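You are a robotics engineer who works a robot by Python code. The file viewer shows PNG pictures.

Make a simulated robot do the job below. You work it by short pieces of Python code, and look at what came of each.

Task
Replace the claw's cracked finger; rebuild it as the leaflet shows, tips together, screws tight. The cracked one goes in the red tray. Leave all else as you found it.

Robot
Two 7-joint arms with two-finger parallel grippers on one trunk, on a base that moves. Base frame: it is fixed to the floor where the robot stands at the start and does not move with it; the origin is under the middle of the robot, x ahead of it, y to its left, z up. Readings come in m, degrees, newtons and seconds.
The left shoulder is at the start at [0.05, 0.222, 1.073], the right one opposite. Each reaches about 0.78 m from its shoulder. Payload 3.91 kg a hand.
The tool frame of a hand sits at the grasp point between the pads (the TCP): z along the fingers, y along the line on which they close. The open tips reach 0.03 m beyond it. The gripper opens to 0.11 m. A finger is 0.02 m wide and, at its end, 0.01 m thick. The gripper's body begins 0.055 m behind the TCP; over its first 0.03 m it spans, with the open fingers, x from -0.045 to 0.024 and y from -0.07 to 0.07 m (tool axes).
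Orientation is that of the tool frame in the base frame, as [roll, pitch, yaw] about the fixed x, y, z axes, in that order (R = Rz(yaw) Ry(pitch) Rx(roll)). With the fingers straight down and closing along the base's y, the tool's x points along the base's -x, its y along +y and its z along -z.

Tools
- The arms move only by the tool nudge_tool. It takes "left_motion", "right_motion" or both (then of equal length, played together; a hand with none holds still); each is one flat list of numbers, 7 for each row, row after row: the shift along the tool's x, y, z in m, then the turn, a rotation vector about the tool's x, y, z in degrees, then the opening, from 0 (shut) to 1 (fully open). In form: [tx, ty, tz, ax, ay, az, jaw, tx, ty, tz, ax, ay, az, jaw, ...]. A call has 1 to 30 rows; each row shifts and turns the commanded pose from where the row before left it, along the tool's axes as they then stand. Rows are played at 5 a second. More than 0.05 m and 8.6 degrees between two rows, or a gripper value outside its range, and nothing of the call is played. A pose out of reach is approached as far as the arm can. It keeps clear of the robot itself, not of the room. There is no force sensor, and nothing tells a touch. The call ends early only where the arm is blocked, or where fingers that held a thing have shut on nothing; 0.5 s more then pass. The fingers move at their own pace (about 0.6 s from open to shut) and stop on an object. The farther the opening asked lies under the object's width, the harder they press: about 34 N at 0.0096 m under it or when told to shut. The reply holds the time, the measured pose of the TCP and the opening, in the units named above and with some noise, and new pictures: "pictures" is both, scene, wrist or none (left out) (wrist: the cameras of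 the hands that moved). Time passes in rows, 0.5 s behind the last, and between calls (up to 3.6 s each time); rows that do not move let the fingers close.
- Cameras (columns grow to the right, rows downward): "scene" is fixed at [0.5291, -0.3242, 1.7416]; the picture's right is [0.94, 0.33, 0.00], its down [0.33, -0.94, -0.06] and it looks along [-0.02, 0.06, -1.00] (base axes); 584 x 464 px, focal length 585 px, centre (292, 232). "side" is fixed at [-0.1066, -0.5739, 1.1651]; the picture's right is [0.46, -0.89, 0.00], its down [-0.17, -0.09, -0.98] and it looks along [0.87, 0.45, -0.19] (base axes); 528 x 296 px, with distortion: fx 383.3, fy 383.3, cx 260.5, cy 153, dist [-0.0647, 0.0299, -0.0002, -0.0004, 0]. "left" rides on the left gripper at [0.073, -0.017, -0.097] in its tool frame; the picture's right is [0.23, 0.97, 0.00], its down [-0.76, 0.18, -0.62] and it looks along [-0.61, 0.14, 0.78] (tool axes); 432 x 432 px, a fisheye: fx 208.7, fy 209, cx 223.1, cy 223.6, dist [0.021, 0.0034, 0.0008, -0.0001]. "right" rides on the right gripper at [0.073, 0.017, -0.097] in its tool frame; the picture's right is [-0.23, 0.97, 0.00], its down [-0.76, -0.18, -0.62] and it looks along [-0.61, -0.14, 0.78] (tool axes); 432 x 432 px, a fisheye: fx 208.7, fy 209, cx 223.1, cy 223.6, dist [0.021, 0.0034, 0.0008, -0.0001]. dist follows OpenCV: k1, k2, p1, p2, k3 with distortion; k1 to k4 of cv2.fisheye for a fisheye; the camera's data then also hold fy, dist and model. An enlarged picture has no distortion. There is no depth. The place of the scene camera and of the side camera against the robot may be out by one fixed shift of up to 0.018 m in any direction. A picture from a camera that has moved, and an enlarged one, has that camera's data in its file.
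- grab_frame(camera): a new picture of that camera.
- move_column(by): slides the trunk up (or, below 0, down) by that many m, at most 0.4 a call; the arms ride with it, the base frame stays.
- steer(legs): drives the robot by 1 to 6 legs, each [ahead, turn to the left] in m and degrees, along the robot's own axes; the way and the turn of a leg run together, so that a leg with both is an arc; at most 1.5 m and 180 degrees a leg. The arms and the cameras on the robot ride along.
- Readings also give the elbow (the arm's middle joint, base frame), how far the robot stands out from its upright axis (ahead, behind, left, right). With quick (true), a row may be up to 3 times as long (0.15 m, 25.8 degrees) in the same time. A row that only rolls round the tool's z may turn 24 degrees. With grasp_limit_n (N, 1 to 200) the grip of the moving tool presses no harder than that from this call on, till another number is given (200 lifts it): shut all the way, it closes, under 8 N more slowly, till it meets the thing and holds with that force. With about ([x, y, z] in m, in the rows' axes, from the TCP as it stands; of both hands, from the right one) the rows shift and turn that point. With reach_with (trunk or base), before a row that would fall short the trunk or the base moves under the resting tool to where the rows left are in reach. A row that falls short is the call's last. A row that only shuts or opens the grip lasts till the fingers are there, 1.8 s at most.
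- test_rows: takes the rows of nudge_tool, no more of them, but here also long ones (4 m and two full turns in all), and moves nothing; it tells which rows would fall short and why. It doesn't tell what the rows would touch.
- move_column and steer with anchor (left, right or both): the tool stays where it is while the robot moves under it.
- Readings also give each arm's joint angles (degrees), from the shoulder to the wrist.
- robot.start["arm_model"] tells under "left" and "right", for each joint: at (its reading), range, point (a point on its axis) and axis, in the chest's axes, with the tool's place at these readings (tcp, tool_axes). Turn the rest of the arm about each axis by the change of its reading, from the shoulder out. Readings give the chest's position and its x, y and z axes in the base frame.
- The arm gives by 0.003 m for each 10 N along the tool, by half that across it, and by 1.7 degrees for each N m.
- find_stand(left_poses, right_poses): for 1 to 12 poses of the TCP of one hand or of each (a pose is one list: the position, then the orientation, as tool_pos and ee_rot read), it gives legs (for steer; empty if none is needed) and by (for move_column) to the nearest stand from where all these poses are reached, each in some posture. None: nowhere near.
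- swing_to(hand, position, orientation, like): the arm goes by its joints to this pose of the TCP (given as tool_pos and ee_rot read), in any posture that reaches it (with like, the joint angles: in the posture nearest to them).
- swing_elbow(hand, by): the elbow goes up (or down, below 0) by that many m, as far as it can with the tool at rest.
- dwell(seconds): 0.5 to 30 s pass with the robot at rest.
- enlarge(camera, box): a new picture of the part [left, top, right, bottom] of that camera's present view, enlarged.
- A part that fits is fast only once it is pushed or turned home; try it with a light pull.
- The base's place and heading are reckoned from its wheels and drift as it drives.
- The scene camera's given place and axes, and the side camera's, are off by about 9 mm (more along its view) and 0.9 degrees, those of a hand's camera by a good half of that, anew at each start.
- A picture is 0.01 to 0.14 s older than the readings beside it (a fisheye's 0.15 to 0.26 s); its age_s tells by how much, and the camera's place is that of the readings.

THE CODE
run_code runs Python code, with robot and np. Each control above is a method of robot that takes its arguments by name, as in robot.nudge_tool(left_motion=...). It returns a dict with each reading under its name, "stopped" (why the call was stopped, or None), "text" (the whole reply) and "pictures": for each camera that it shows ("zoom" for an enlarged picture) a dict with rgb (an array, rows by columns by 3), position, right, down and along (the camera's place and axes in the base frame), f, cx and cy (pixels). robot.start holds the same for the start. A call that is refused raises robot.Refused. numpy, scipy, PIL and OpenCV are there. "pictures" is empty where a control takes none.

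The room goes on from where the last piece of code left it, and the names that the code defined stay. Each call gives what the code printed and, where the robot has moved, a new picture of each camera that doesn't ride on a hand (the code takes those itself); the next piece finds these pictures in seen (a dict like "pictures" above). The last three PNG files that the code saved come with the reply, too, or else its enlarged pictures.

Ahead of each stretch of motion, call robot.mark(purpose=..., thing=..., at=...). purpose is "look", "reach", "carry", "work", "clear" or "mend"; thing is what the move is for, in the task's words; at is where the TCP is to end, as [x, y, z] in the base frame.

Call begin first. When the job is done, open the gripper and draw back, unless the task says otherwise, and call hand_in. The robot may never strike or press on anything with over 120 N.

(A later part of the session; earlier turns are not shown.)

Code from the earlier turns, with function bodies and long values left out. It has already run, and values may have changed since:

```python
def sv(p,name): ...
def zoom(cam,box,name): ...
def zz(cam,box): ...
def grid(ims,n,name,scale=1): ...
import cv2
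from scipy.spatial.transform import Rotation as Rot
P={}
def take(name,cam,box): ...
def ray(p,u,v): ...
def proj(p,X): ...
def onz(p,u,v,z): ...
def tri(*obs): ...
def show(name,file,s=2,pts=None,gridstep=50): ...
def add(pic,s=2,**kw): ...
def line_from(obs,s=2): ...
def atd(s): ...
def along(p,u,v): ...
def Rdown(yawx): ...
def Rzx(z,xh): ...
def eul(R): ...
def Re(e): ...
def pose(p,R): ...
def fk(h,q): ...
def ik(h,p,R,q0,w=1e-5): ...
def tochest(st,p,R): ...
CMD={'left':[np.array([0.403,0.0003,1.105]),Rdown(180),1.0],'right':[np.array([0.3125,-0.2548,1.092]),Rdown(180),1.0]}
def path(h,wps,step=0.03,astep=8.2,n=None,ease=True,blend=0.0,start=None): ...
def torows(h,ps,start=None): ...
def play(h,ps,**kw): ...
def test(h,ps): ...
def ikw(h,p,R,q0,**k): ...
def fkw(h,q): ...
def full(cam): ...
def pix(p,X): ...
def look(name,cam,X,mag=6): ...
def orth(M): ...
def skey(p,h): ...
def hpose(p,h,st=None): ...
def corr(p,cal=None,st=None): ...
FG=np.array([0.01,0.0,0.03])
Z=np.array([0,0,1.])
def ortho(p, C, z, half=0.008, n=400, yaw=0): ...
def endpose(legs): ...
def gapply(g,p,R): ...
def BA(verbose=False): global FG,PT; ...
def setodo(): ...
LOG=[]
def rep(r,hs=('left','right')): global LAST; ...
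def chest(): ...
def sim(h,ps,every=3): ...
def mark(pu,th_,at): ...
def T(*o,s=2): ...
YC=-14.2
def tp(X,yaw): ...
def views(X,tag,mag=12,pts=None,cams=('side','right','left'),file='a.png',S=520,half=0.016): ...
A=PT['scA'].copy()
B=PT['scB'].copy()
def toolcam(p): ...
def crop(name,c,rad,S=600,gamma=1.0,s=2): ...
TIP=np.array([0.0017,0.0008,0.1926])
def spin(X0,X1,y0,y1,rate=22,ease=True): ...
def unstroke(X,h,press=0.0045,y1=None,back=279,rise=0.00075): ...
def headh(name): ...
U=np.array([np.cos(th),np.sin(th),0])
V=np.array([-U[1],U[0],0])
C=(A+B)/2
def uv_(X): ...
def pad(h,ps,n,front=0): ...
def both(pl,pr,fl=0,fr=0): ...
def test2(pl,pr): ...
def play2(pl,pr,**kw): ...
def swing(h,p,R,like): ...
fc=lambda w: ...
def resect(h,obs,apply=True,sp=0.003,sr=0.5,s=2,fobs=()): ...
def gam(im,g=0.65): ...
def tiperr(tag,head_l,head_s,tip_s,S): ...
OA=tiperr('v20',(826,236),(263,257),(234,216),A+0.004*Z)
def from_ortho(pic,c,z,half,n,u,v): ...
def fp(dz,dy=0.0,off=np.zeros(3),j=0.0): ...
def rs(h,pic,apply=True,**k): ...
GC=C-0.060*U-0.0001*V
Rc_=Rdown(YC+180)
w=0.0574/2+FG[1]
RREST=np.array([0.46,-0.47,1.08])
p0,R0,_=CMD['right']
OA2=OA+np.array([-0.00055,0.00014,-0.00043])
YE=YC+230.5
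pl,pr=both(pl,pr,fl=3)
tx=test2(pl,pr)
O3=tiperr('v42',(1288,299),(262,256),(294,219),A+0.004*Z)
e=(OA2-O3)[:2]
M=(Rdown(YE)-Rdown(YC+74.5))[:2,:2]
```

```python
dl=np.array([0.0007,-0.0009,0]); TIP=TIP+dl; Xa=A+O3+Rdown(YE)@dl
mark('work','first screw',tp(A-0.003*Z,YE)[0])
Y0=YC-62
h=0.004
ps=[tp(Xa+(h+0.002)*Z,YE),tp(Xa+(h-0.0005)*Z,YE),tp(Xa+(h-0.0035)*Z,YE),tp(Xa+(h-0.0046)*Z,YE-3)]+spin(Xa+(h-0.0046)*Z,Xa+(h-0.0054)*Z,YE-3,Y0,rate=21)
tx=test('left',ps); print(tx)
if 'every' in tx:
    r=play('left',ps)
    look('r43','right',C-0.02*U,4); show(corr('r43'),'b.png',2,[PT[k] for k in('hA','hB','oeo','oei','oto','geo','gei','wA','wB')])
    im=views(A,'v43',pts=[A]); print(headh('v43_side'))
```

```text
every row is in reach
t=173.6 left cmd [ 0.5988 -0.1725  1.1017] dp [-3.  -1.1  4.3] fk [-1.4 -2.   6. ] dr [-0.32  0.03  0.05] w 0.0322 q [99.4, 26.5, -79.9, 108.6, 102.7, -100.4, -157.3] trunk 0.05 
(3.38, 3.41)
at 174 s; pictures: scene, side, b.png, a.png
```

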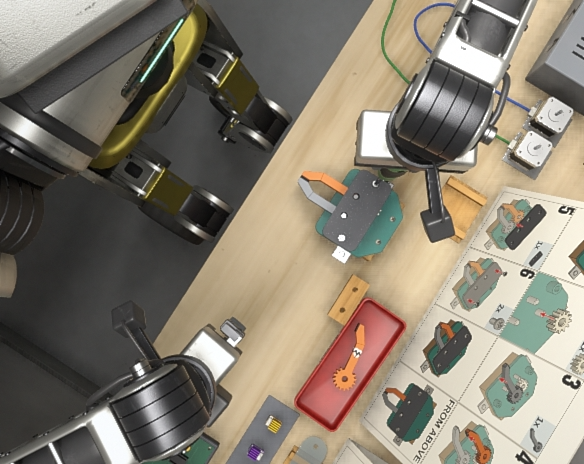

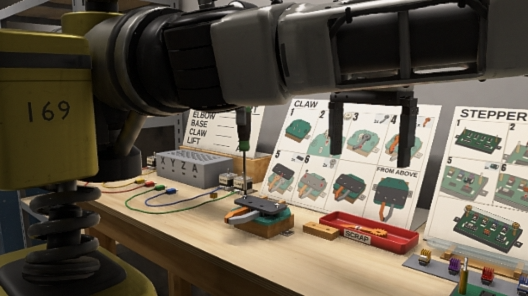

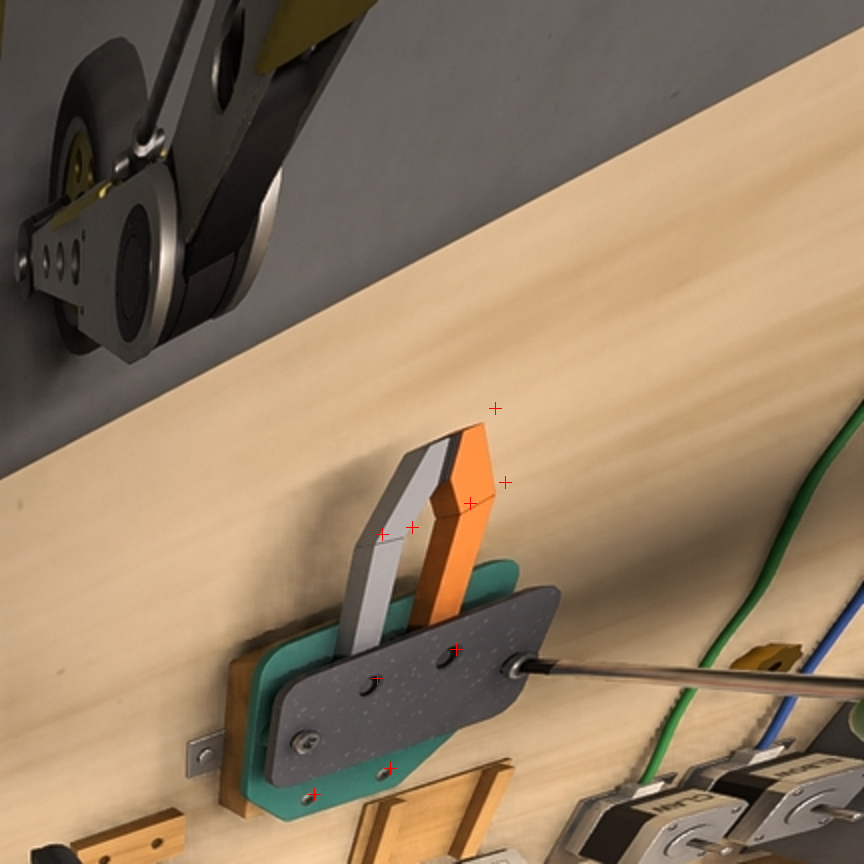

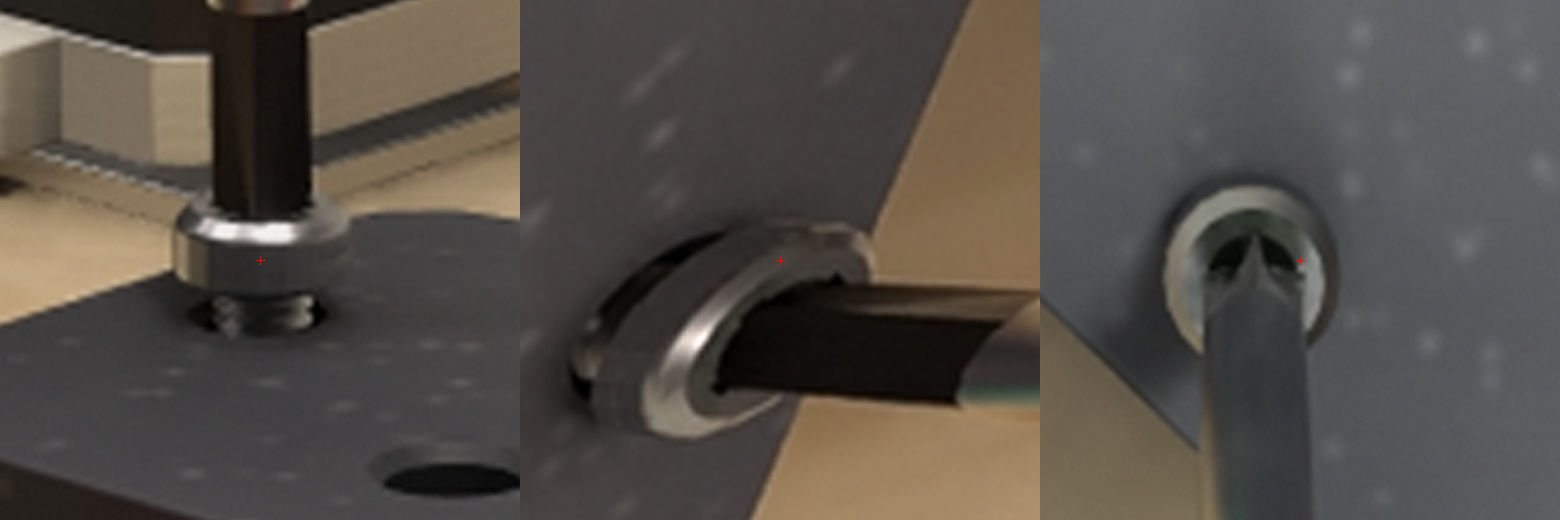

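```python
rs('right','r43',oto=(484,423),oeo=(495,494),oei=(459,514),gei=(404,538),geo=(375,544),hA=(447,657),hB=(370,685),wA=(384,774),wB=(309,798),bA=(158,843),bB=(104,858),speck=(60,672))
def instroke(X,h,press=0.0045,y0=None,back=277,yend=None,rate=23):
    y0=Y0 if y0 is None else y0; yend=Y0 if yend is None else yend
    lo=X+(h-press)*Z; hi=X+(h+0.003)*Z; ys=y0+back
    ps=[tp(hi,y0+2)]+spin(hi,hi,y0+2,ys,rate=23.5,ease=False)+[tp(X+(h-0.001)*Z,ys),tp(lo,ys-3)]+spin(lo,lo-0.001*(ys-yend)/360*Z,ys-3,yend,rate=rate)
    return play('left',ps)
h=3.38; ims=[]
for i in range(4):
    r=instroke(Xa,h/1000)
    im=views(A,'w',pts=[A],file=None); h2,ht=headh('w_side'); print(i,h2,ht); ims.append(im)
    ok=h-h2>0.6 and not r['stopped'] and h2>0.95; h=h2
    if not ok: break
grid(ims[-2:],1,'a.png')
```

```text
right off [ 3.4571  8.2301 -4.0464] [-0.2863 -0.2152  0.4603] rms 8.161448657470405
t=179.8 left cmd [ 0.5988 -0.1725  1.1012] dp [-3.3 -1.3  4.8] fk [-2.6 -2.4  5.2] dr [-0.15 -0.24 -0.55] w 0.0322 q [99.7, 26.5, -80.4, 109.1, 102.5, -99.9, -157.5] trunk 0.05 
0 2.61 2.64
t=185.8 left cmd [ 0.5988 -0.1725  1.1005] dp [-2.1 -3.2  4.7] fk [-2.1 -3.3  5.1] dr [-0.05 -0.22  0.05] w 0.0322 q [100.3, 26.3, -81.3, 108.7, 102.9, -99.4, -157.1] trunk 0.05 
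1 1.85 1.88
t=191.7 left cmd [ 0.5988 -0.1725  1.0997] dp [-2.3 -1.   3.9] fk [-2.1 -2.5  5. ] dr [-0.15 -0.24  0.25] w 0.0322 q [101.6, 26.7, -82.9, 108.9, 103.7, -98.0, -157.3] trunk 0.05 
2 1.12 1.11
t=197.9 left cmd [ 0.5988 -0.1725  1.099 ] dp [-4.1 -0.8  3.7] fk [-3.  -2.4  4.3] dr [-0.07 -0.53  0.25] w 0.0322 q [101.5, 26.7, -83.0, 109.3, 103.4, -97.9, -157.0] trunk 0.05 
3 0.35 0.41
at 198 s; pictures: scene, side, a.png
```

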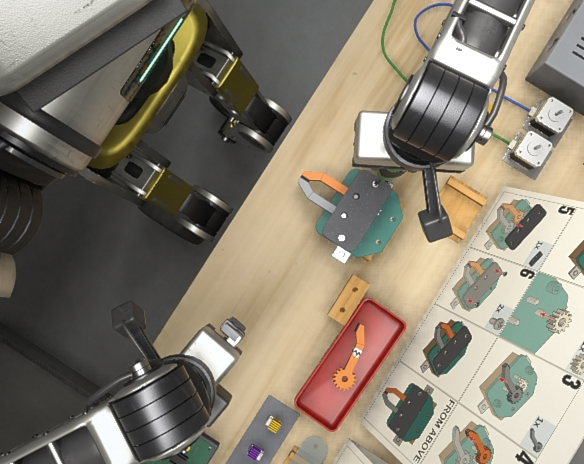

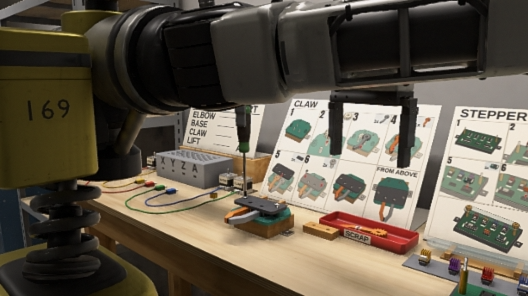

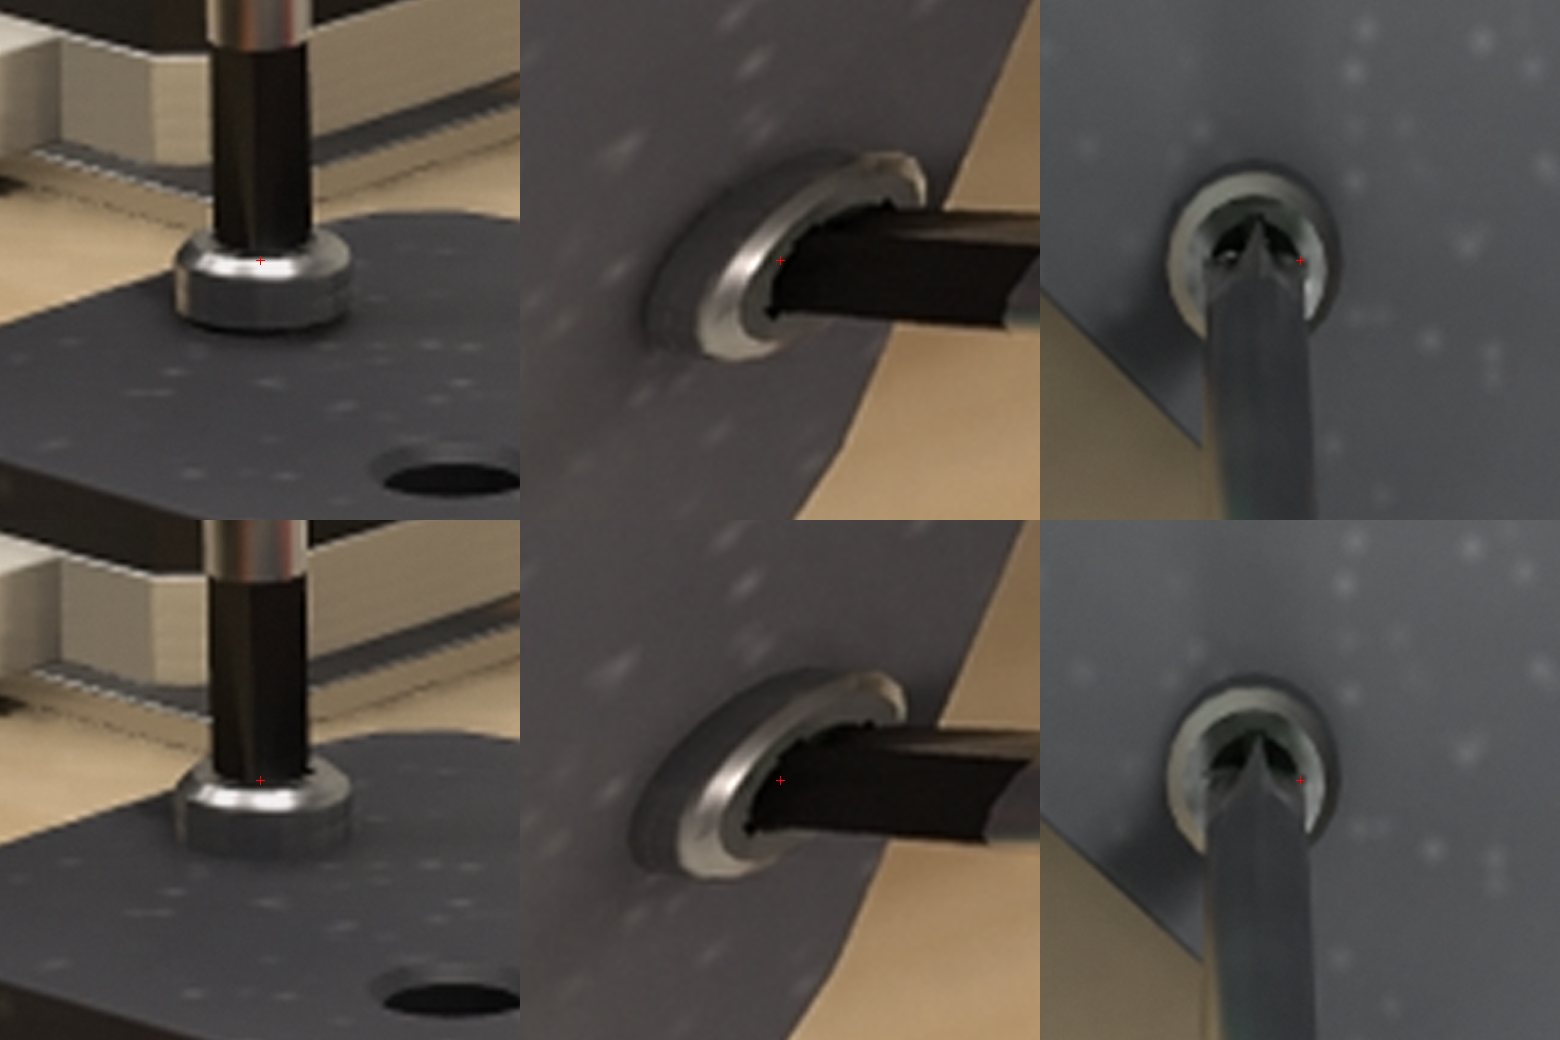

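```python
rs('right','r43',oto=(484,423),oeo=(495,494),oei=(459,514),gei=(404,538),geo=(375,544),hA=(447,657),hB=(370,685),wA=(384,774),wB=(309,798))
ys=Y0+277; hi=Xa+0.0033*Z; lo=Xa-0.0062*Z
YT=Y0+270-122
ps=[tp(hi,Y0+2)]+spin(hi,hi,Y0+2,ys,rate=23.5,ease=False)+[tp(Xa-0.0007*Z,ys),tp(Xa-0.0045*Z,ys-3)]+spin(Xa-0.0055*Z,lo,ys-3,YT,rate=16)+[tp(lo,YT)]
r=play('left',ps)
def state(S,tag):
    im=views(S,tag,pts=[],file=None); print(headh(tag+'_side'))
    t,R=CMD['left'][:2]; p=look(tag+'h','left',t+R[:,2]*0.03,4)
    return np.hstack([gam(im,0.75),cv2.resize(p['rgb'],(520,520))])
S1=[state(A,'v44')]; grid(list(S1),1,'a.png',0.75)
```

```text
right off [-4.9442 -6.1148  5.8282] [ 0.13    0.2017 -0.1705] rms 0.8837518217098163
t=203.0 left cmd [ 0.5988 -0.1772  1.0969] dp [-2.7 -1.6  6.1] fk [-2.6 -2.9  6.6] dr [ 0.26 -0.19  1.65] w 0.0322 q [113.9, 25.4, -97.0, 107.9, 111.5, -87.3, -11.0] trunk 0.05 
(0.16, 0.1)
at 203 s; pictures: scene, side, a.png
```

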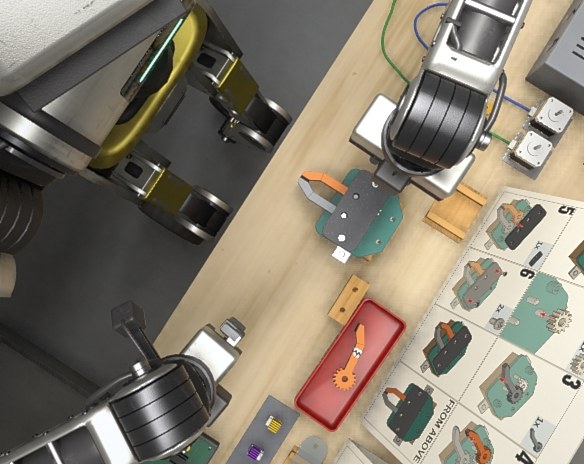

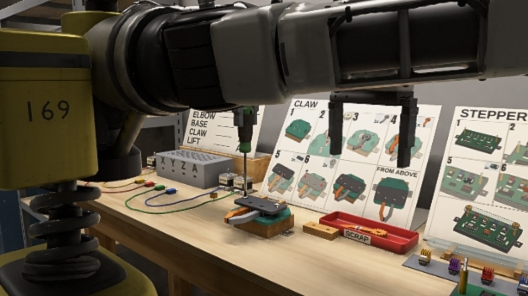

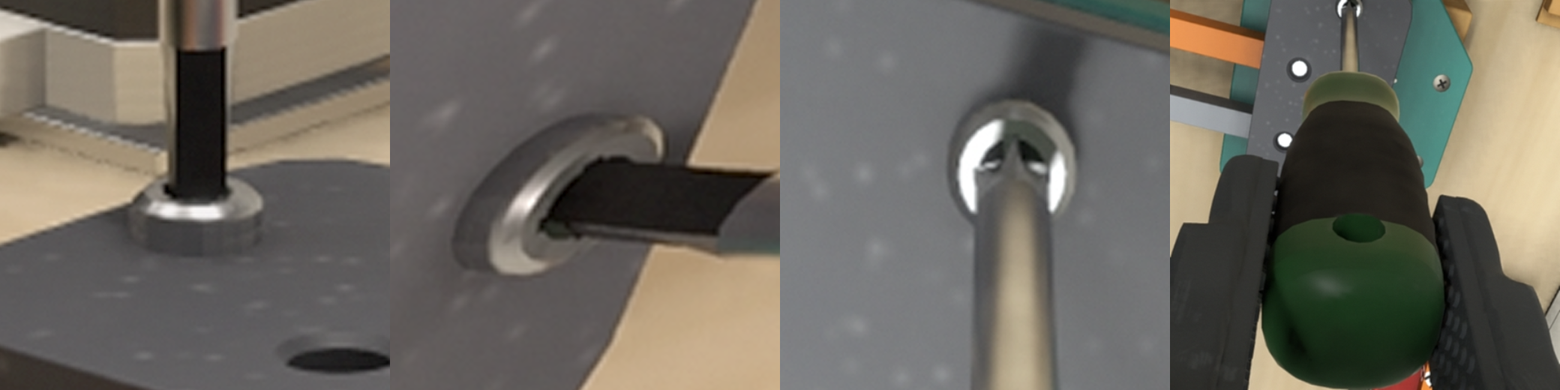

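```python
print([headh(n) for n in('v6_side','v7_side','v44_side')])
def shift(a,b,box):
    x0,y0,x1,y1=box; A_=cv2.cvtColor(P[a]['rgb'],cv2.COLOR_RGB2GRAY).astype(np.float32); B_=cv2.cvtColor(P[b]['rgb'],cv2.COLOR_RGB2GRAY).astype(np.float32)
    m=cv2.matchTemplate(B_[y0-12:y1+12,x0-12:x1+12],A_[y0:y1,x0:x1],cv2.TM_CCOEFF_NORMED); m2=cv2.resize(m,None,fx=10,fy=10,interpolation=cv2.INTER_CUBIC); j,i=np.unravel_index(m2.argmax(),m2.shape)
    return np.round((np.array([i,j])/10-0.45-12)/15.9,3),round(float(m.max()),3)
for nm,bx in dict(head=(165,245,360,310),bg=(20,20,190,200),plate=(60,360,340,500),hole=(360,440,505,505),shaft=(230,40,295,100)).items(): print(nm,shift('v7_side','v44_side',bx))
grid([gam(P[n]['rgb'][130:390,130:390]) for n in('v7_side','v7_left','v44_side','v44_left')],2,'a.png',2.2)
```

```text
[(0.04, 0.99), (0.04, 0.03), (0.16, 0.1)]
head (array([ 0.022, -0.104]), 0.993)
bg (array([ 0.022, -0.097]), 0.998)
plate (array([-0.336, -0.142]), 0.975)
hole (array([-0.336, -0.154]), 0.994)
shaft (array([-0.003, -0.091]), 0.986)
at 203 s; pictures: a.png
```

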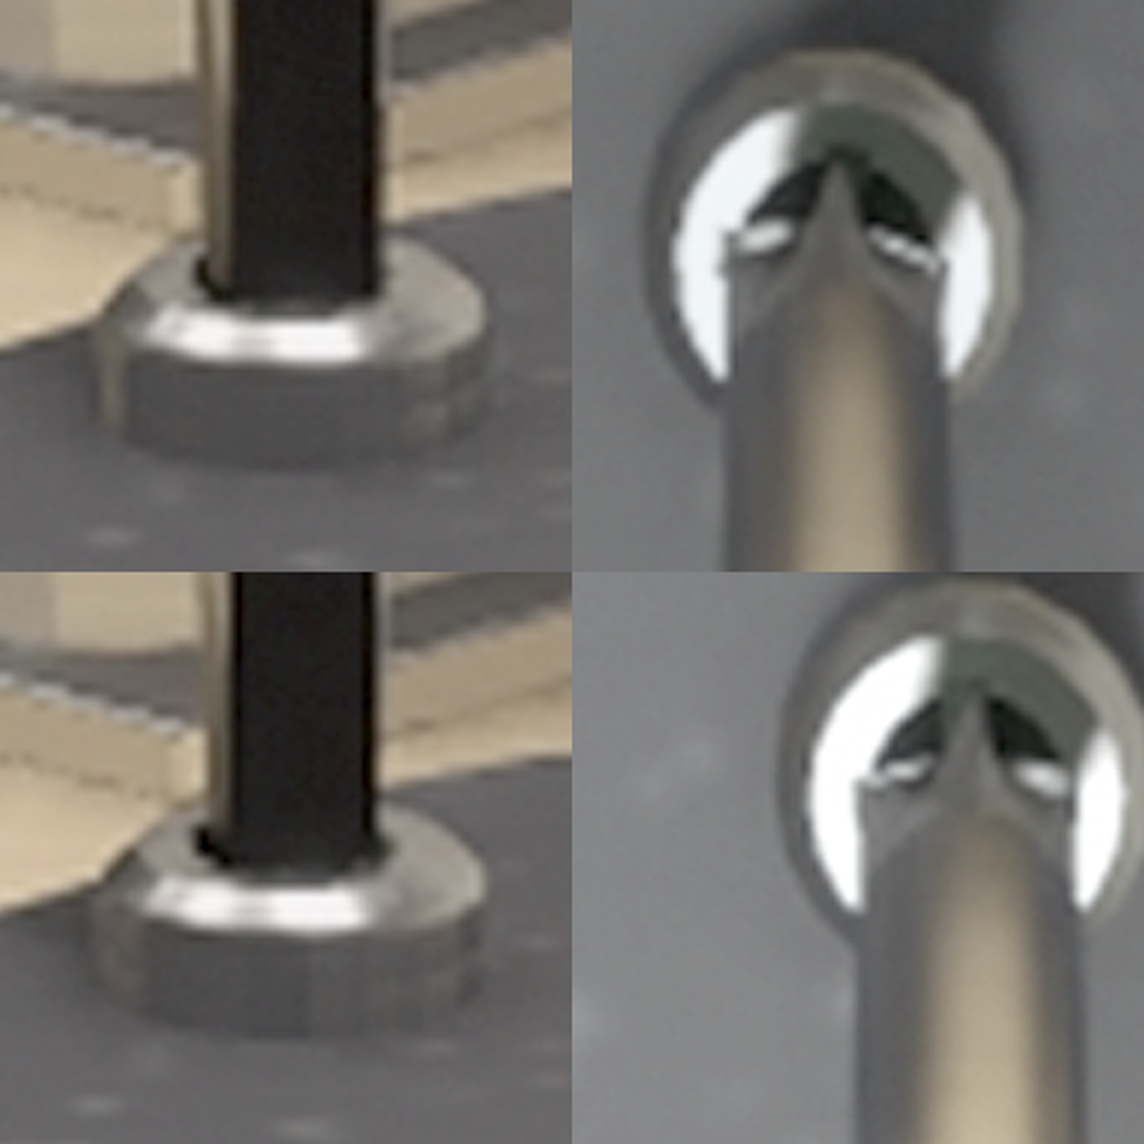

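```python
r=play('left',[tp(lo,YT-3),tp(lo,YT-6),tp(lo,YT-6)])
S1.append(state(A,'v45')); grid(list(S1),1,'a.png',0.75)
for nm,bx in dict(head=(165,245,360,310),bg=(20,20,190,200),shaft=(230,40,295,100)).items(): print(nm,shift('v7_side','v45_side',bx))
grid([gam(P[n]['rgb'][110:370,180:440]) for n in('v44_right','v44_left','v45_right','v45_left')],2,'b.png',2.2)
```

```text
t=203.6 left cmd [ 0.5985 -0.1771  1.0969] dp [-2.8 -1.3  6.1] fk [-2.7 -2.6  6.8] dr [ 0.29 -0.34  2.25] w 0.0322 q [113.3, 25.6, -96.2, 108.2, 110.9, -87.8, -16.2] trunk 0.05 
(0.16, 0.1)
head (array([ 0.016, -0.104]), 0.994)
bg (array([ 0.022, -0.097]), 0.998)
shaft (array([-0.223, -0.091]), 0.937)
at 204 s; pictures: scene, side, a.png, b.png
```

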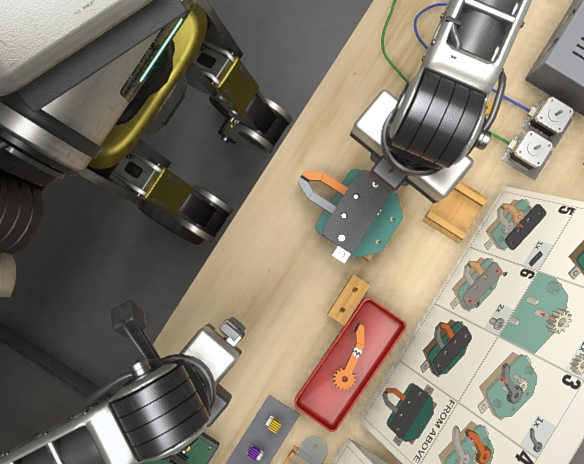

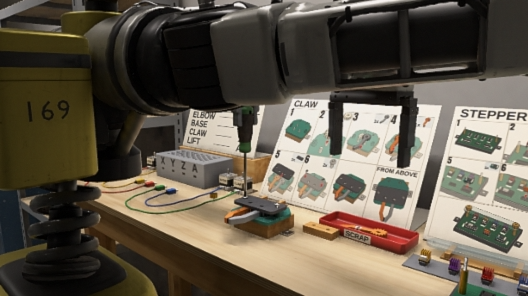

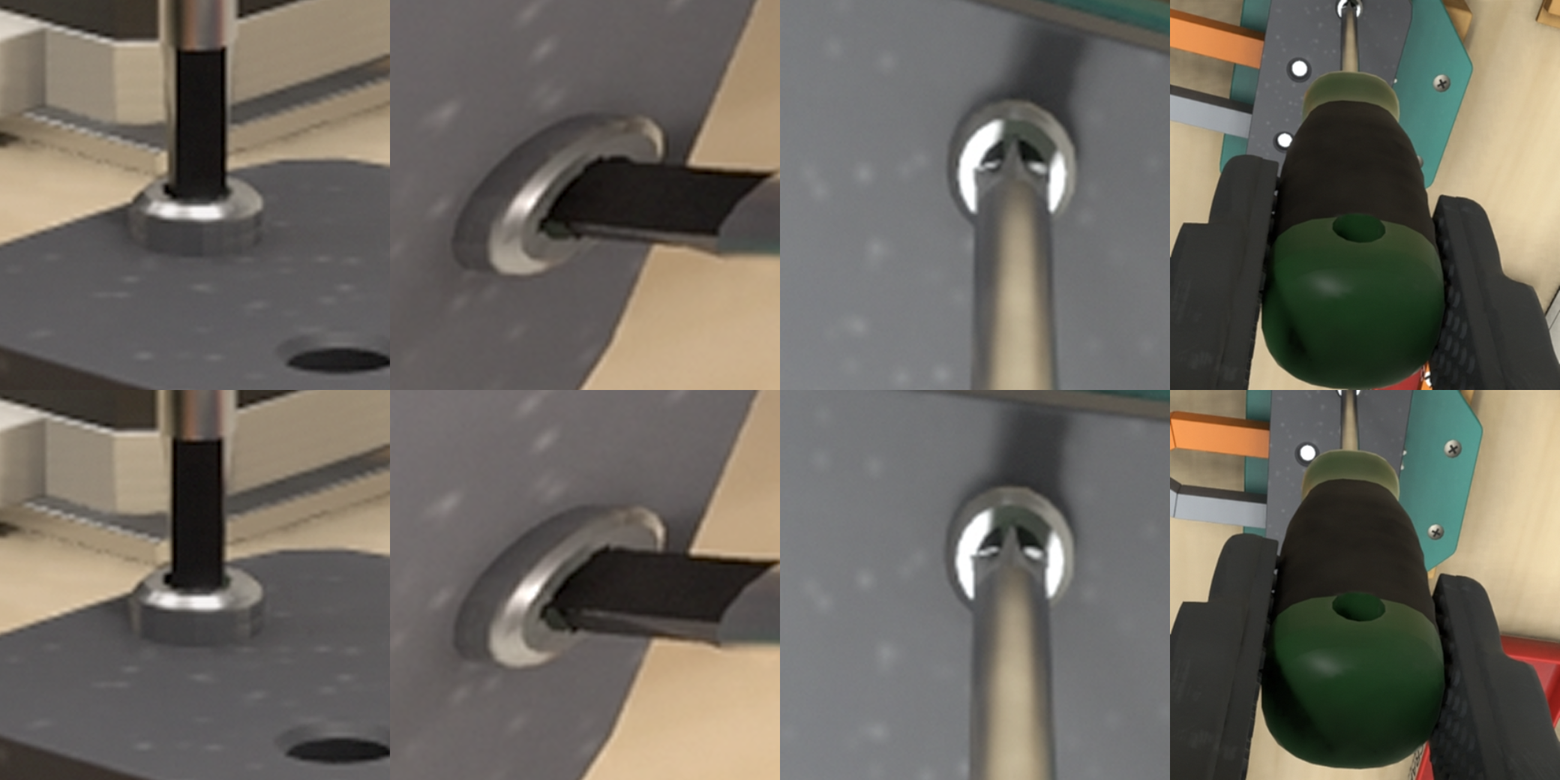

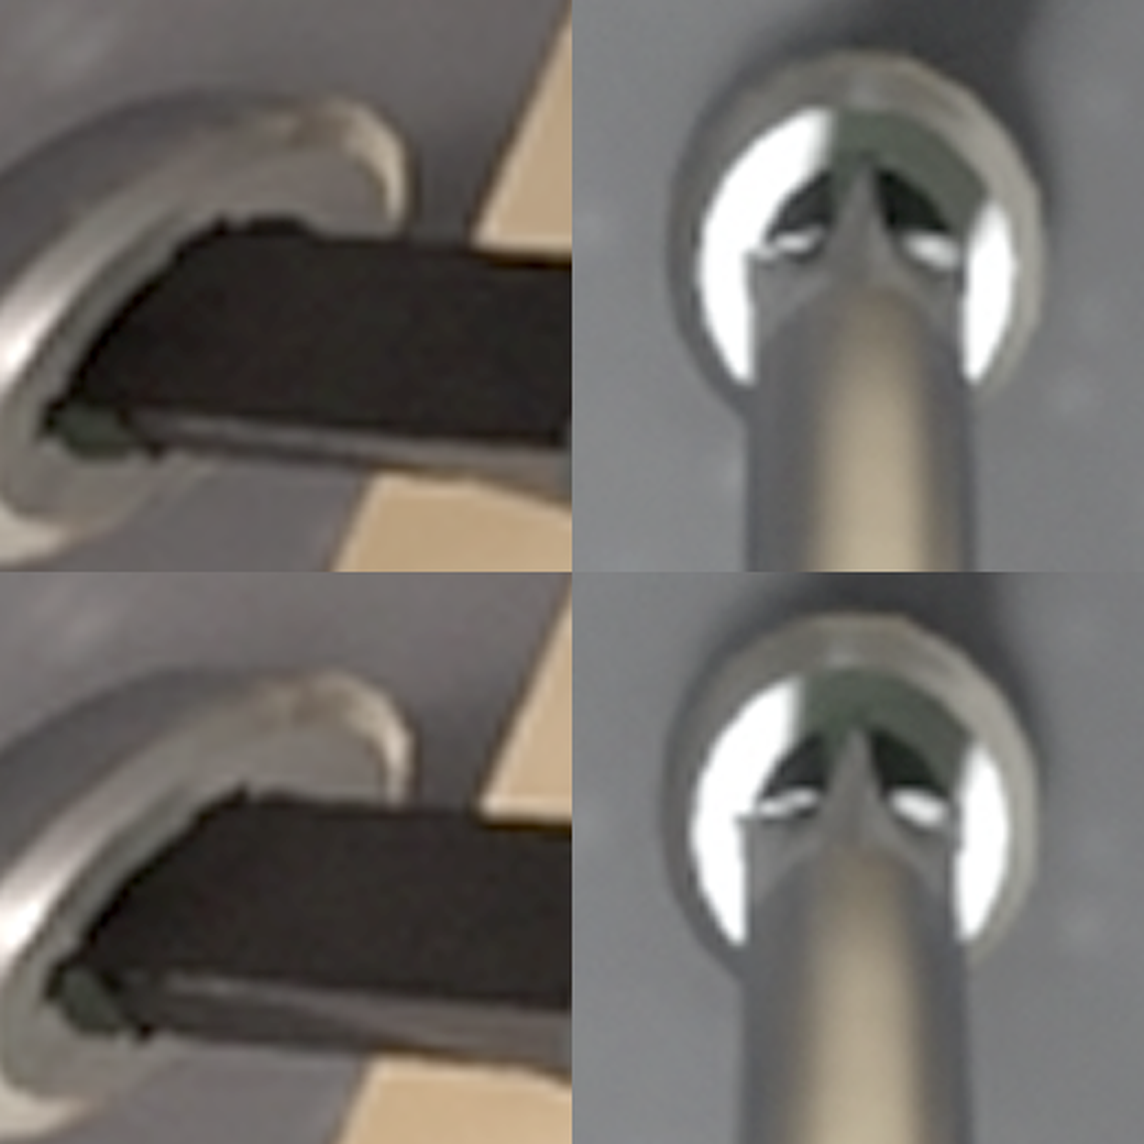

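```python
YE=YC+185.7; Xb=B+(Xa-A)+np.array([-0.001,0.001,-0.0005])
mark('reach','second screw',tp(B,YE)[0])
ps=[tp(lo+0.002*Z,YT-3),tp(Xa+0.003*Z,YT-2),tp(Xa+0.012*Z,YT)]+spin(Xa+0.012*Z,Xb+0.013*Z,YT,YE,rate=16)+[tp(Xb+0.009*Z,YE),tp(Xb+0.0075*Z,YE),tp(Xb+0.0075*Z,YE)]
r=play('left',ps,quick=True)
im=views(B+0.004*Z,'v46',pts=[B+0.004*Z,B+0.0075*Z],half=0.02)
look('l46a','left',A,12); grid([ortho('l46a',A,A[2],yaw=YC,n=500)],1,'b.png')
```

```text
t=206.5 left cmd [ 0.5781 -0.2635  1.1101] dp [-4.1 -2.6  2.5] fk [-3.4 -3.2  2.2] dr [ 0.04 -0.41  0.25] w 0.0322 q [125.1, 6.4, -107.7, 94.5, 124.5, -76.6, 85.0] trunk 0.05
at 207 s; pictures: scene, side, a.png, b.png
```

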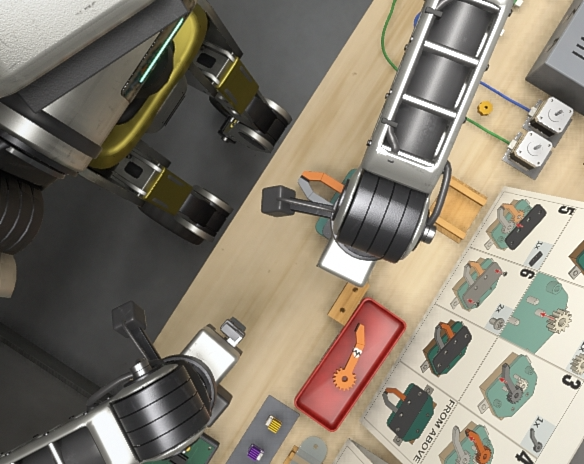

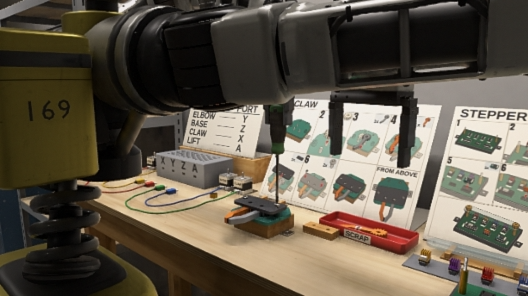

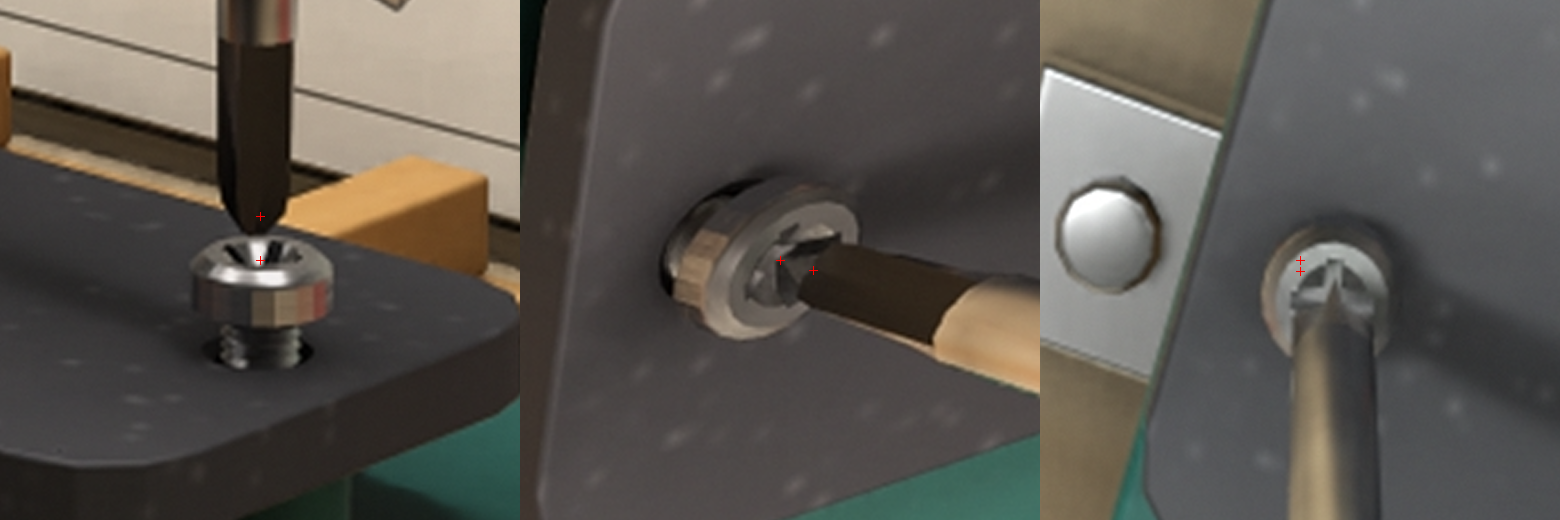

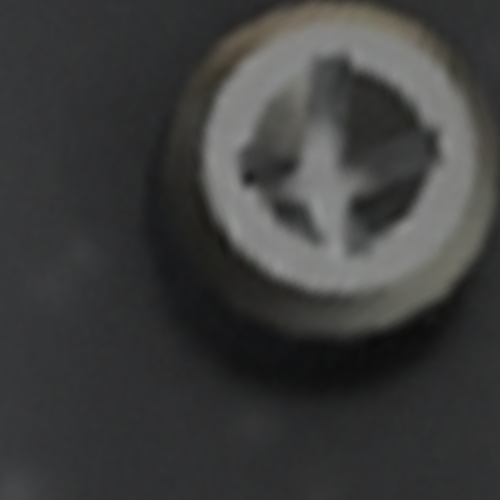

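```python
O4=tiperr('v46',(1329,297),(262,254),(256,236),B+0.004*Z); Xb=B+O4
views(B,'b1',file=None,cams=('side',)); print(headh('b1_side'))
mark('work','second screw',tp(B-0.003*Z,YE)[0])
h=0.004
ps=[tp(Xb+(h+0.0003)*Z,YE),tp(Xb+(h-0.003)*Z,YE),tp(Xb+(h-0.0046)*Z,YE-3)]+spin(Xb+(h-0.0046)*Z,Xb+(h-0.0054)*Z,YE-3,Y0,rate=21)
r=play('left',ps)
ims=[views(B,'w',pts=[B],file=None)]; h,ht=headh('w_side'); print(h,ht)
if h<3.8 and not r['stopped']:
  for i in range(4):
    r=instroke(Xb,(h-0.1)/1000)
    im=views(B,'w',pts=[B],file=None); h2,ht=headh('w_side'); print(i,h2,ht); ims.append(im)
    ok=h-h2>0.6 and not r['stopped'] and h2>1.0; h=h2
    if not ok: break
grid([ims[0],ims[-1]],1,'a.png')
for nm,bx in dict(head=(165,262,360,320),bg=(370,60,505,200)).items(): print(nm,shift('b0_side','w_side',bx))
```

```text
tip-head [-0.2519  0.383   1.4641] res [-0.245   0.0959  0.2633 -0.0221] commanded [1.7962 2.2089 1.577 ]
(4.14, 4.3)
t=210.1 left cmd [ 0.5753 -0.2613  1.1032] dp [-3.1 -2.3  3.9] fk [-2.5 -2.8  3. ] dr [-0.12 -0.34  0.55] w 0.0322 q [101.4, 9.0, -82.6, 95.9, 101.9, -97.8, -152.3] trunk 0.05 
3.44 3.41
t=216.2 left cmd [ 0.5753 -0.2613  1.1027] dp [-2.9 -3.   1.7] fk [-2.3 -3.8  3.2] dr [-0.   -0.41  0.45] w 0.0322 q [102.6, 8.8, -84.0, 95.5, 102.9, -96.8, -152.9] trunk 0.05 
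0 2.71 2.64
t=222.2 left cmd [ 0.5753 -0.2613  1.102 ] dp [-2.5 -2.3  3.5] fk [-2.4 -3.1  2.7] dr [-0.1  -0.44  0.55] w 0.0322 q [102.6, 9.0, -84.2, 95.8, 102.9, -96.5, -152.6] trunk 0.05 
1 1.98 1.88
t=228.1 left cmd [ 0.5753 -0.2613  1.1012] dp [-3.1 -3.   2.9] fk [-2.6 -4.3  4.2] dr [ 0.24 -0.56  0.65] w 0.032 q [103.1, 8.7, -84.6, 95.5, 103.2, -96.3, -152.6] trunk 0.05 
2 1.21 1.05
t=234.1 left cmd [ 0.5753 -0.2613  1.1005] dp [-2.9 -2.8  3.2] fk [-2.9 -3.9  4.6] dr [ 0.12 -0.48  0.65] w 0.032 q [103.6, 8.9, -85.2, 95.7, 103.7, -95.6, -152.7] trunk 0.05 
3 0.48 0.35
head (array([ 0.022, -0.368]), 0.967)
bg (array([ 0.022, -0.154]), 0.999)
at 234 s; pictures: scene, side, a.png
```

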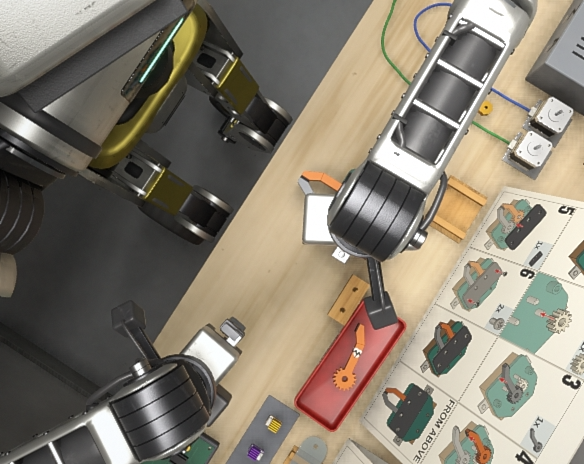

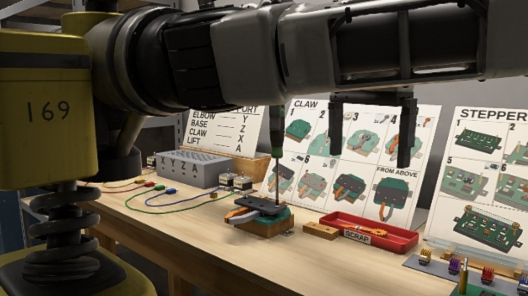

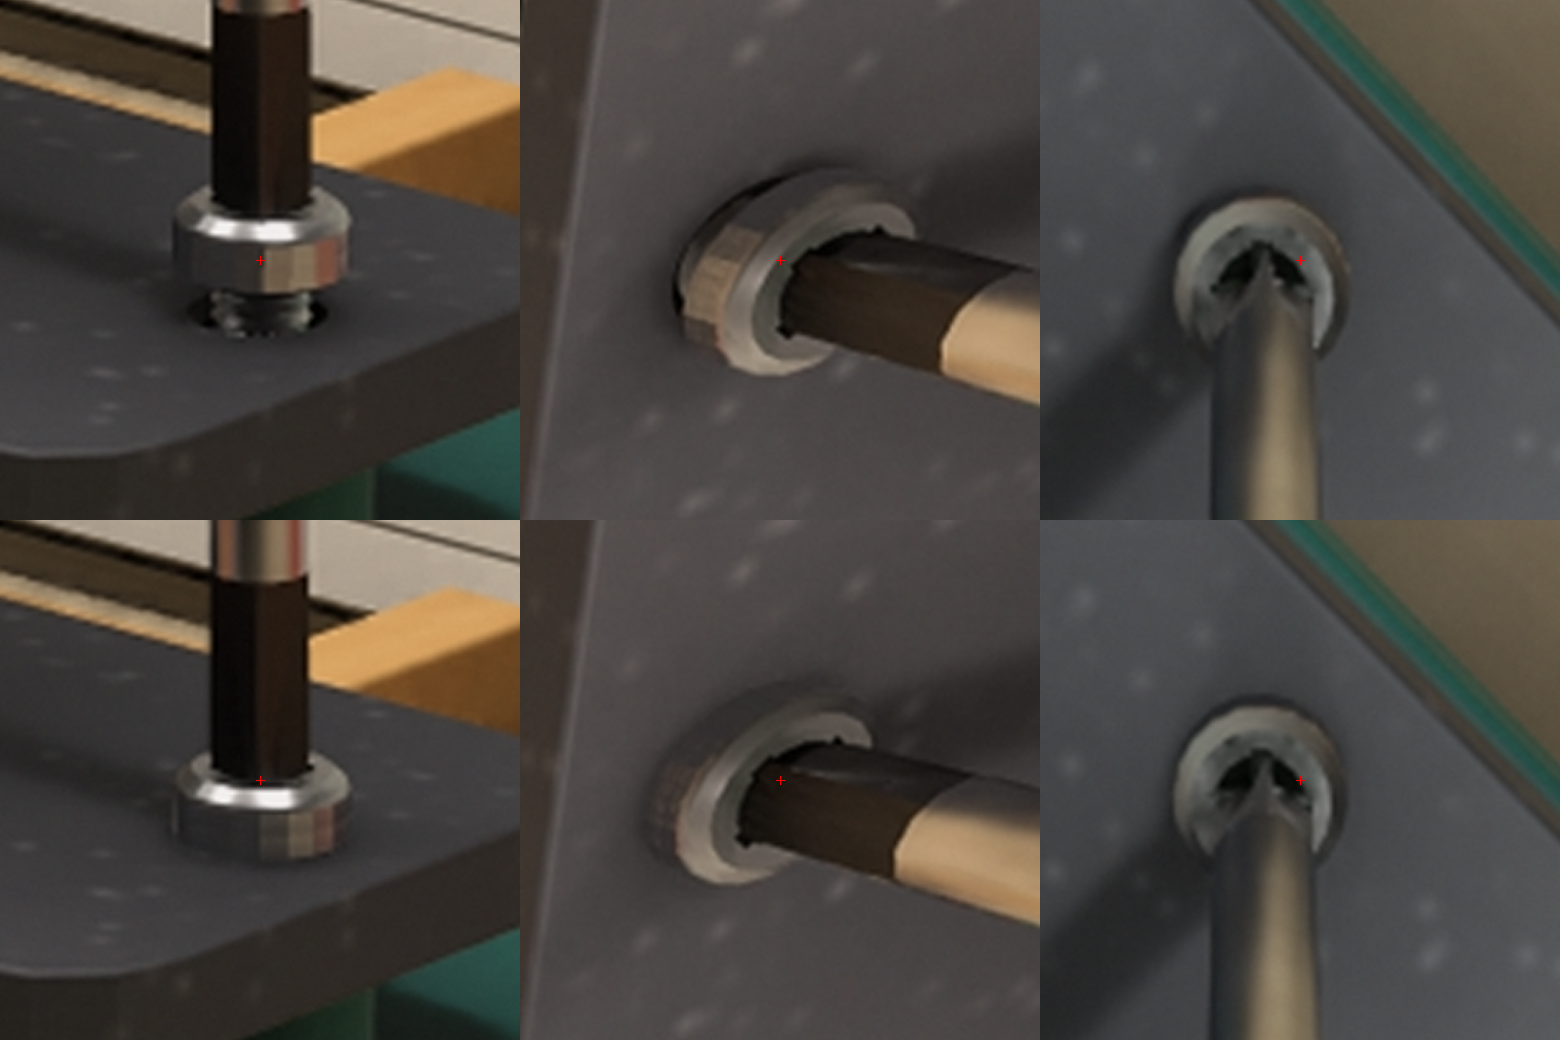

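```python
ys=Y0+187; hi=Xb+0.0033*Z; lo=Xb-0.0066*Z
YT=Y0+180-108
ps=[tp(hi,Y0+2)]+spin(hi,hi,Y0+2,ys,rate=23.5,ease=False)+[tp(Xb-0.0007*Z,ys),tp(Xb-0.0045*Z,ys-3)]+spin(Xb-0.0058*Z,lo,ys-3,YT,rate=15)+[tp(lo,YT)]*2
r=play('left',ps)
S2=[state(B,'v47')]; grid(list(S2),1,'a.png',0.75)
for nm,bx in dict(head=(165,262,360,320),bg=(370,60,505,200)).items(): print(nm,shift('b0_side','v47_side',bx))
```

```text
t=238.7 left cmd [ 0.5736 -0.2635  1.098 ] dp [-3.8 -2.5  5.2] fk [-3.4 -3.5  5.6] dr [ 0.27 -0.52  0.75] w 0.032 q [108.6, 8.5, -90.8, 95.5, 108.2, -90.7, -81.8] trunk 0.05 
(0.22, -0.16)
head (array([ 0.028, -0.097]), 0.973)
bg (array([-0.016, -0.148]), 0.999)
at 239 s; pictures: scene, side, a.png
```

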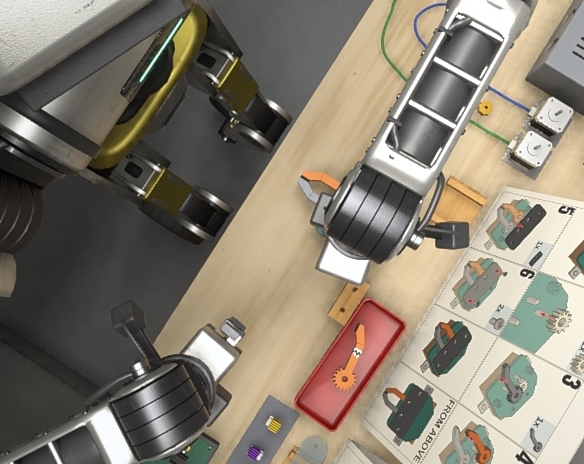

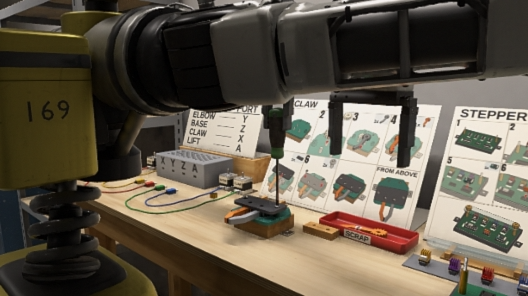

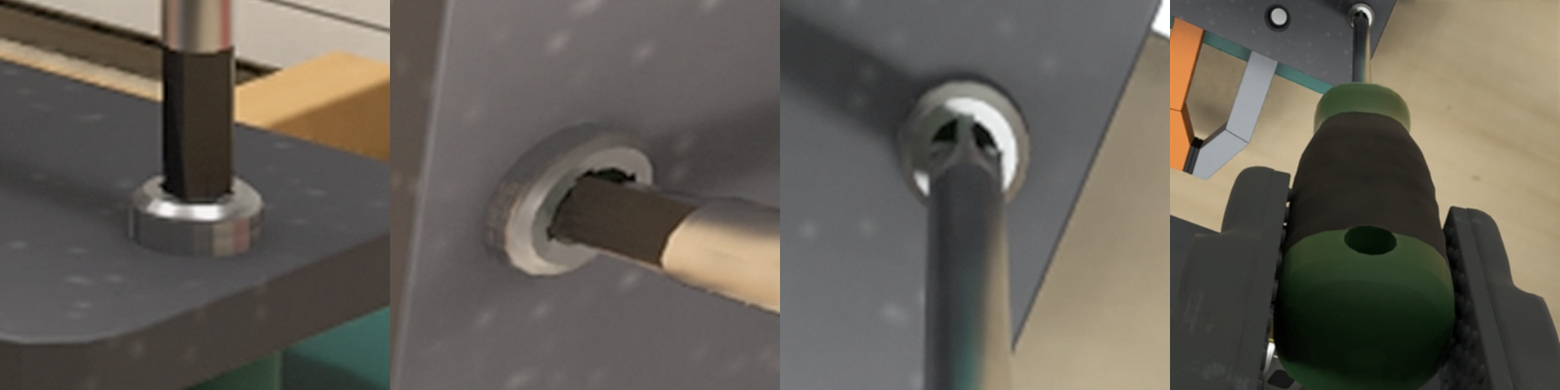

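```python
prev=0.75
for st_ in (12,7,6,6):
    r=play('left',[tp(lo,YT-st_/2),tp(lo,YT-st_),tp(lo,YT-st_)]); YT-=st_
    dz=LOG[-1][3][2]; print('turned',Y0+180-YT,'lag',round(dz,2))
    if dz>1.9 or dz<prev-0.2 or r['stopped']: break
    prev=dz
S2.append(state(B,'v48')); grid(list(S2),1,'a.png',0.75)
for nm,bx in dict(head=(165,262,360,320),bg=(370,60,505,200)).items(): print(nm,shift('b0_side','v48_side',bx))
```

```text
t=239.5 left cmd [ 0.5737 -0.263   1.098 ] dp [-3.1 -2.   5.3] fk [-2.8 -3.1  5.5] dr [ 0.25 -0.59  1.25] w 0.032 q [107.3, 8.8, -89.4, 95.8, 106.9, -91.8, -92.9] trunk 0.05 
turned 120.0 lag 1.25
t=240.2 left cmd [ 0.5738 -0.2627  1.098 ] dp [-2.9 -3.1  4.9] fk [-2.1 -3.1  5.5] dr [ 0.16 -0.39  1.05] w 0.032 q [106.5, 8.9, -88.6, 95.7, 106.3, -92.5, -100.0] trunk 0.05 
turned 127.0 lag 1.05
(0.17, -0.03)
head (array([ 0.028, -0.091]), 0.972)
bg (array([-0.016, -0.148]), 0.999)
at 240 s; pictures: scene, side, a.png
```

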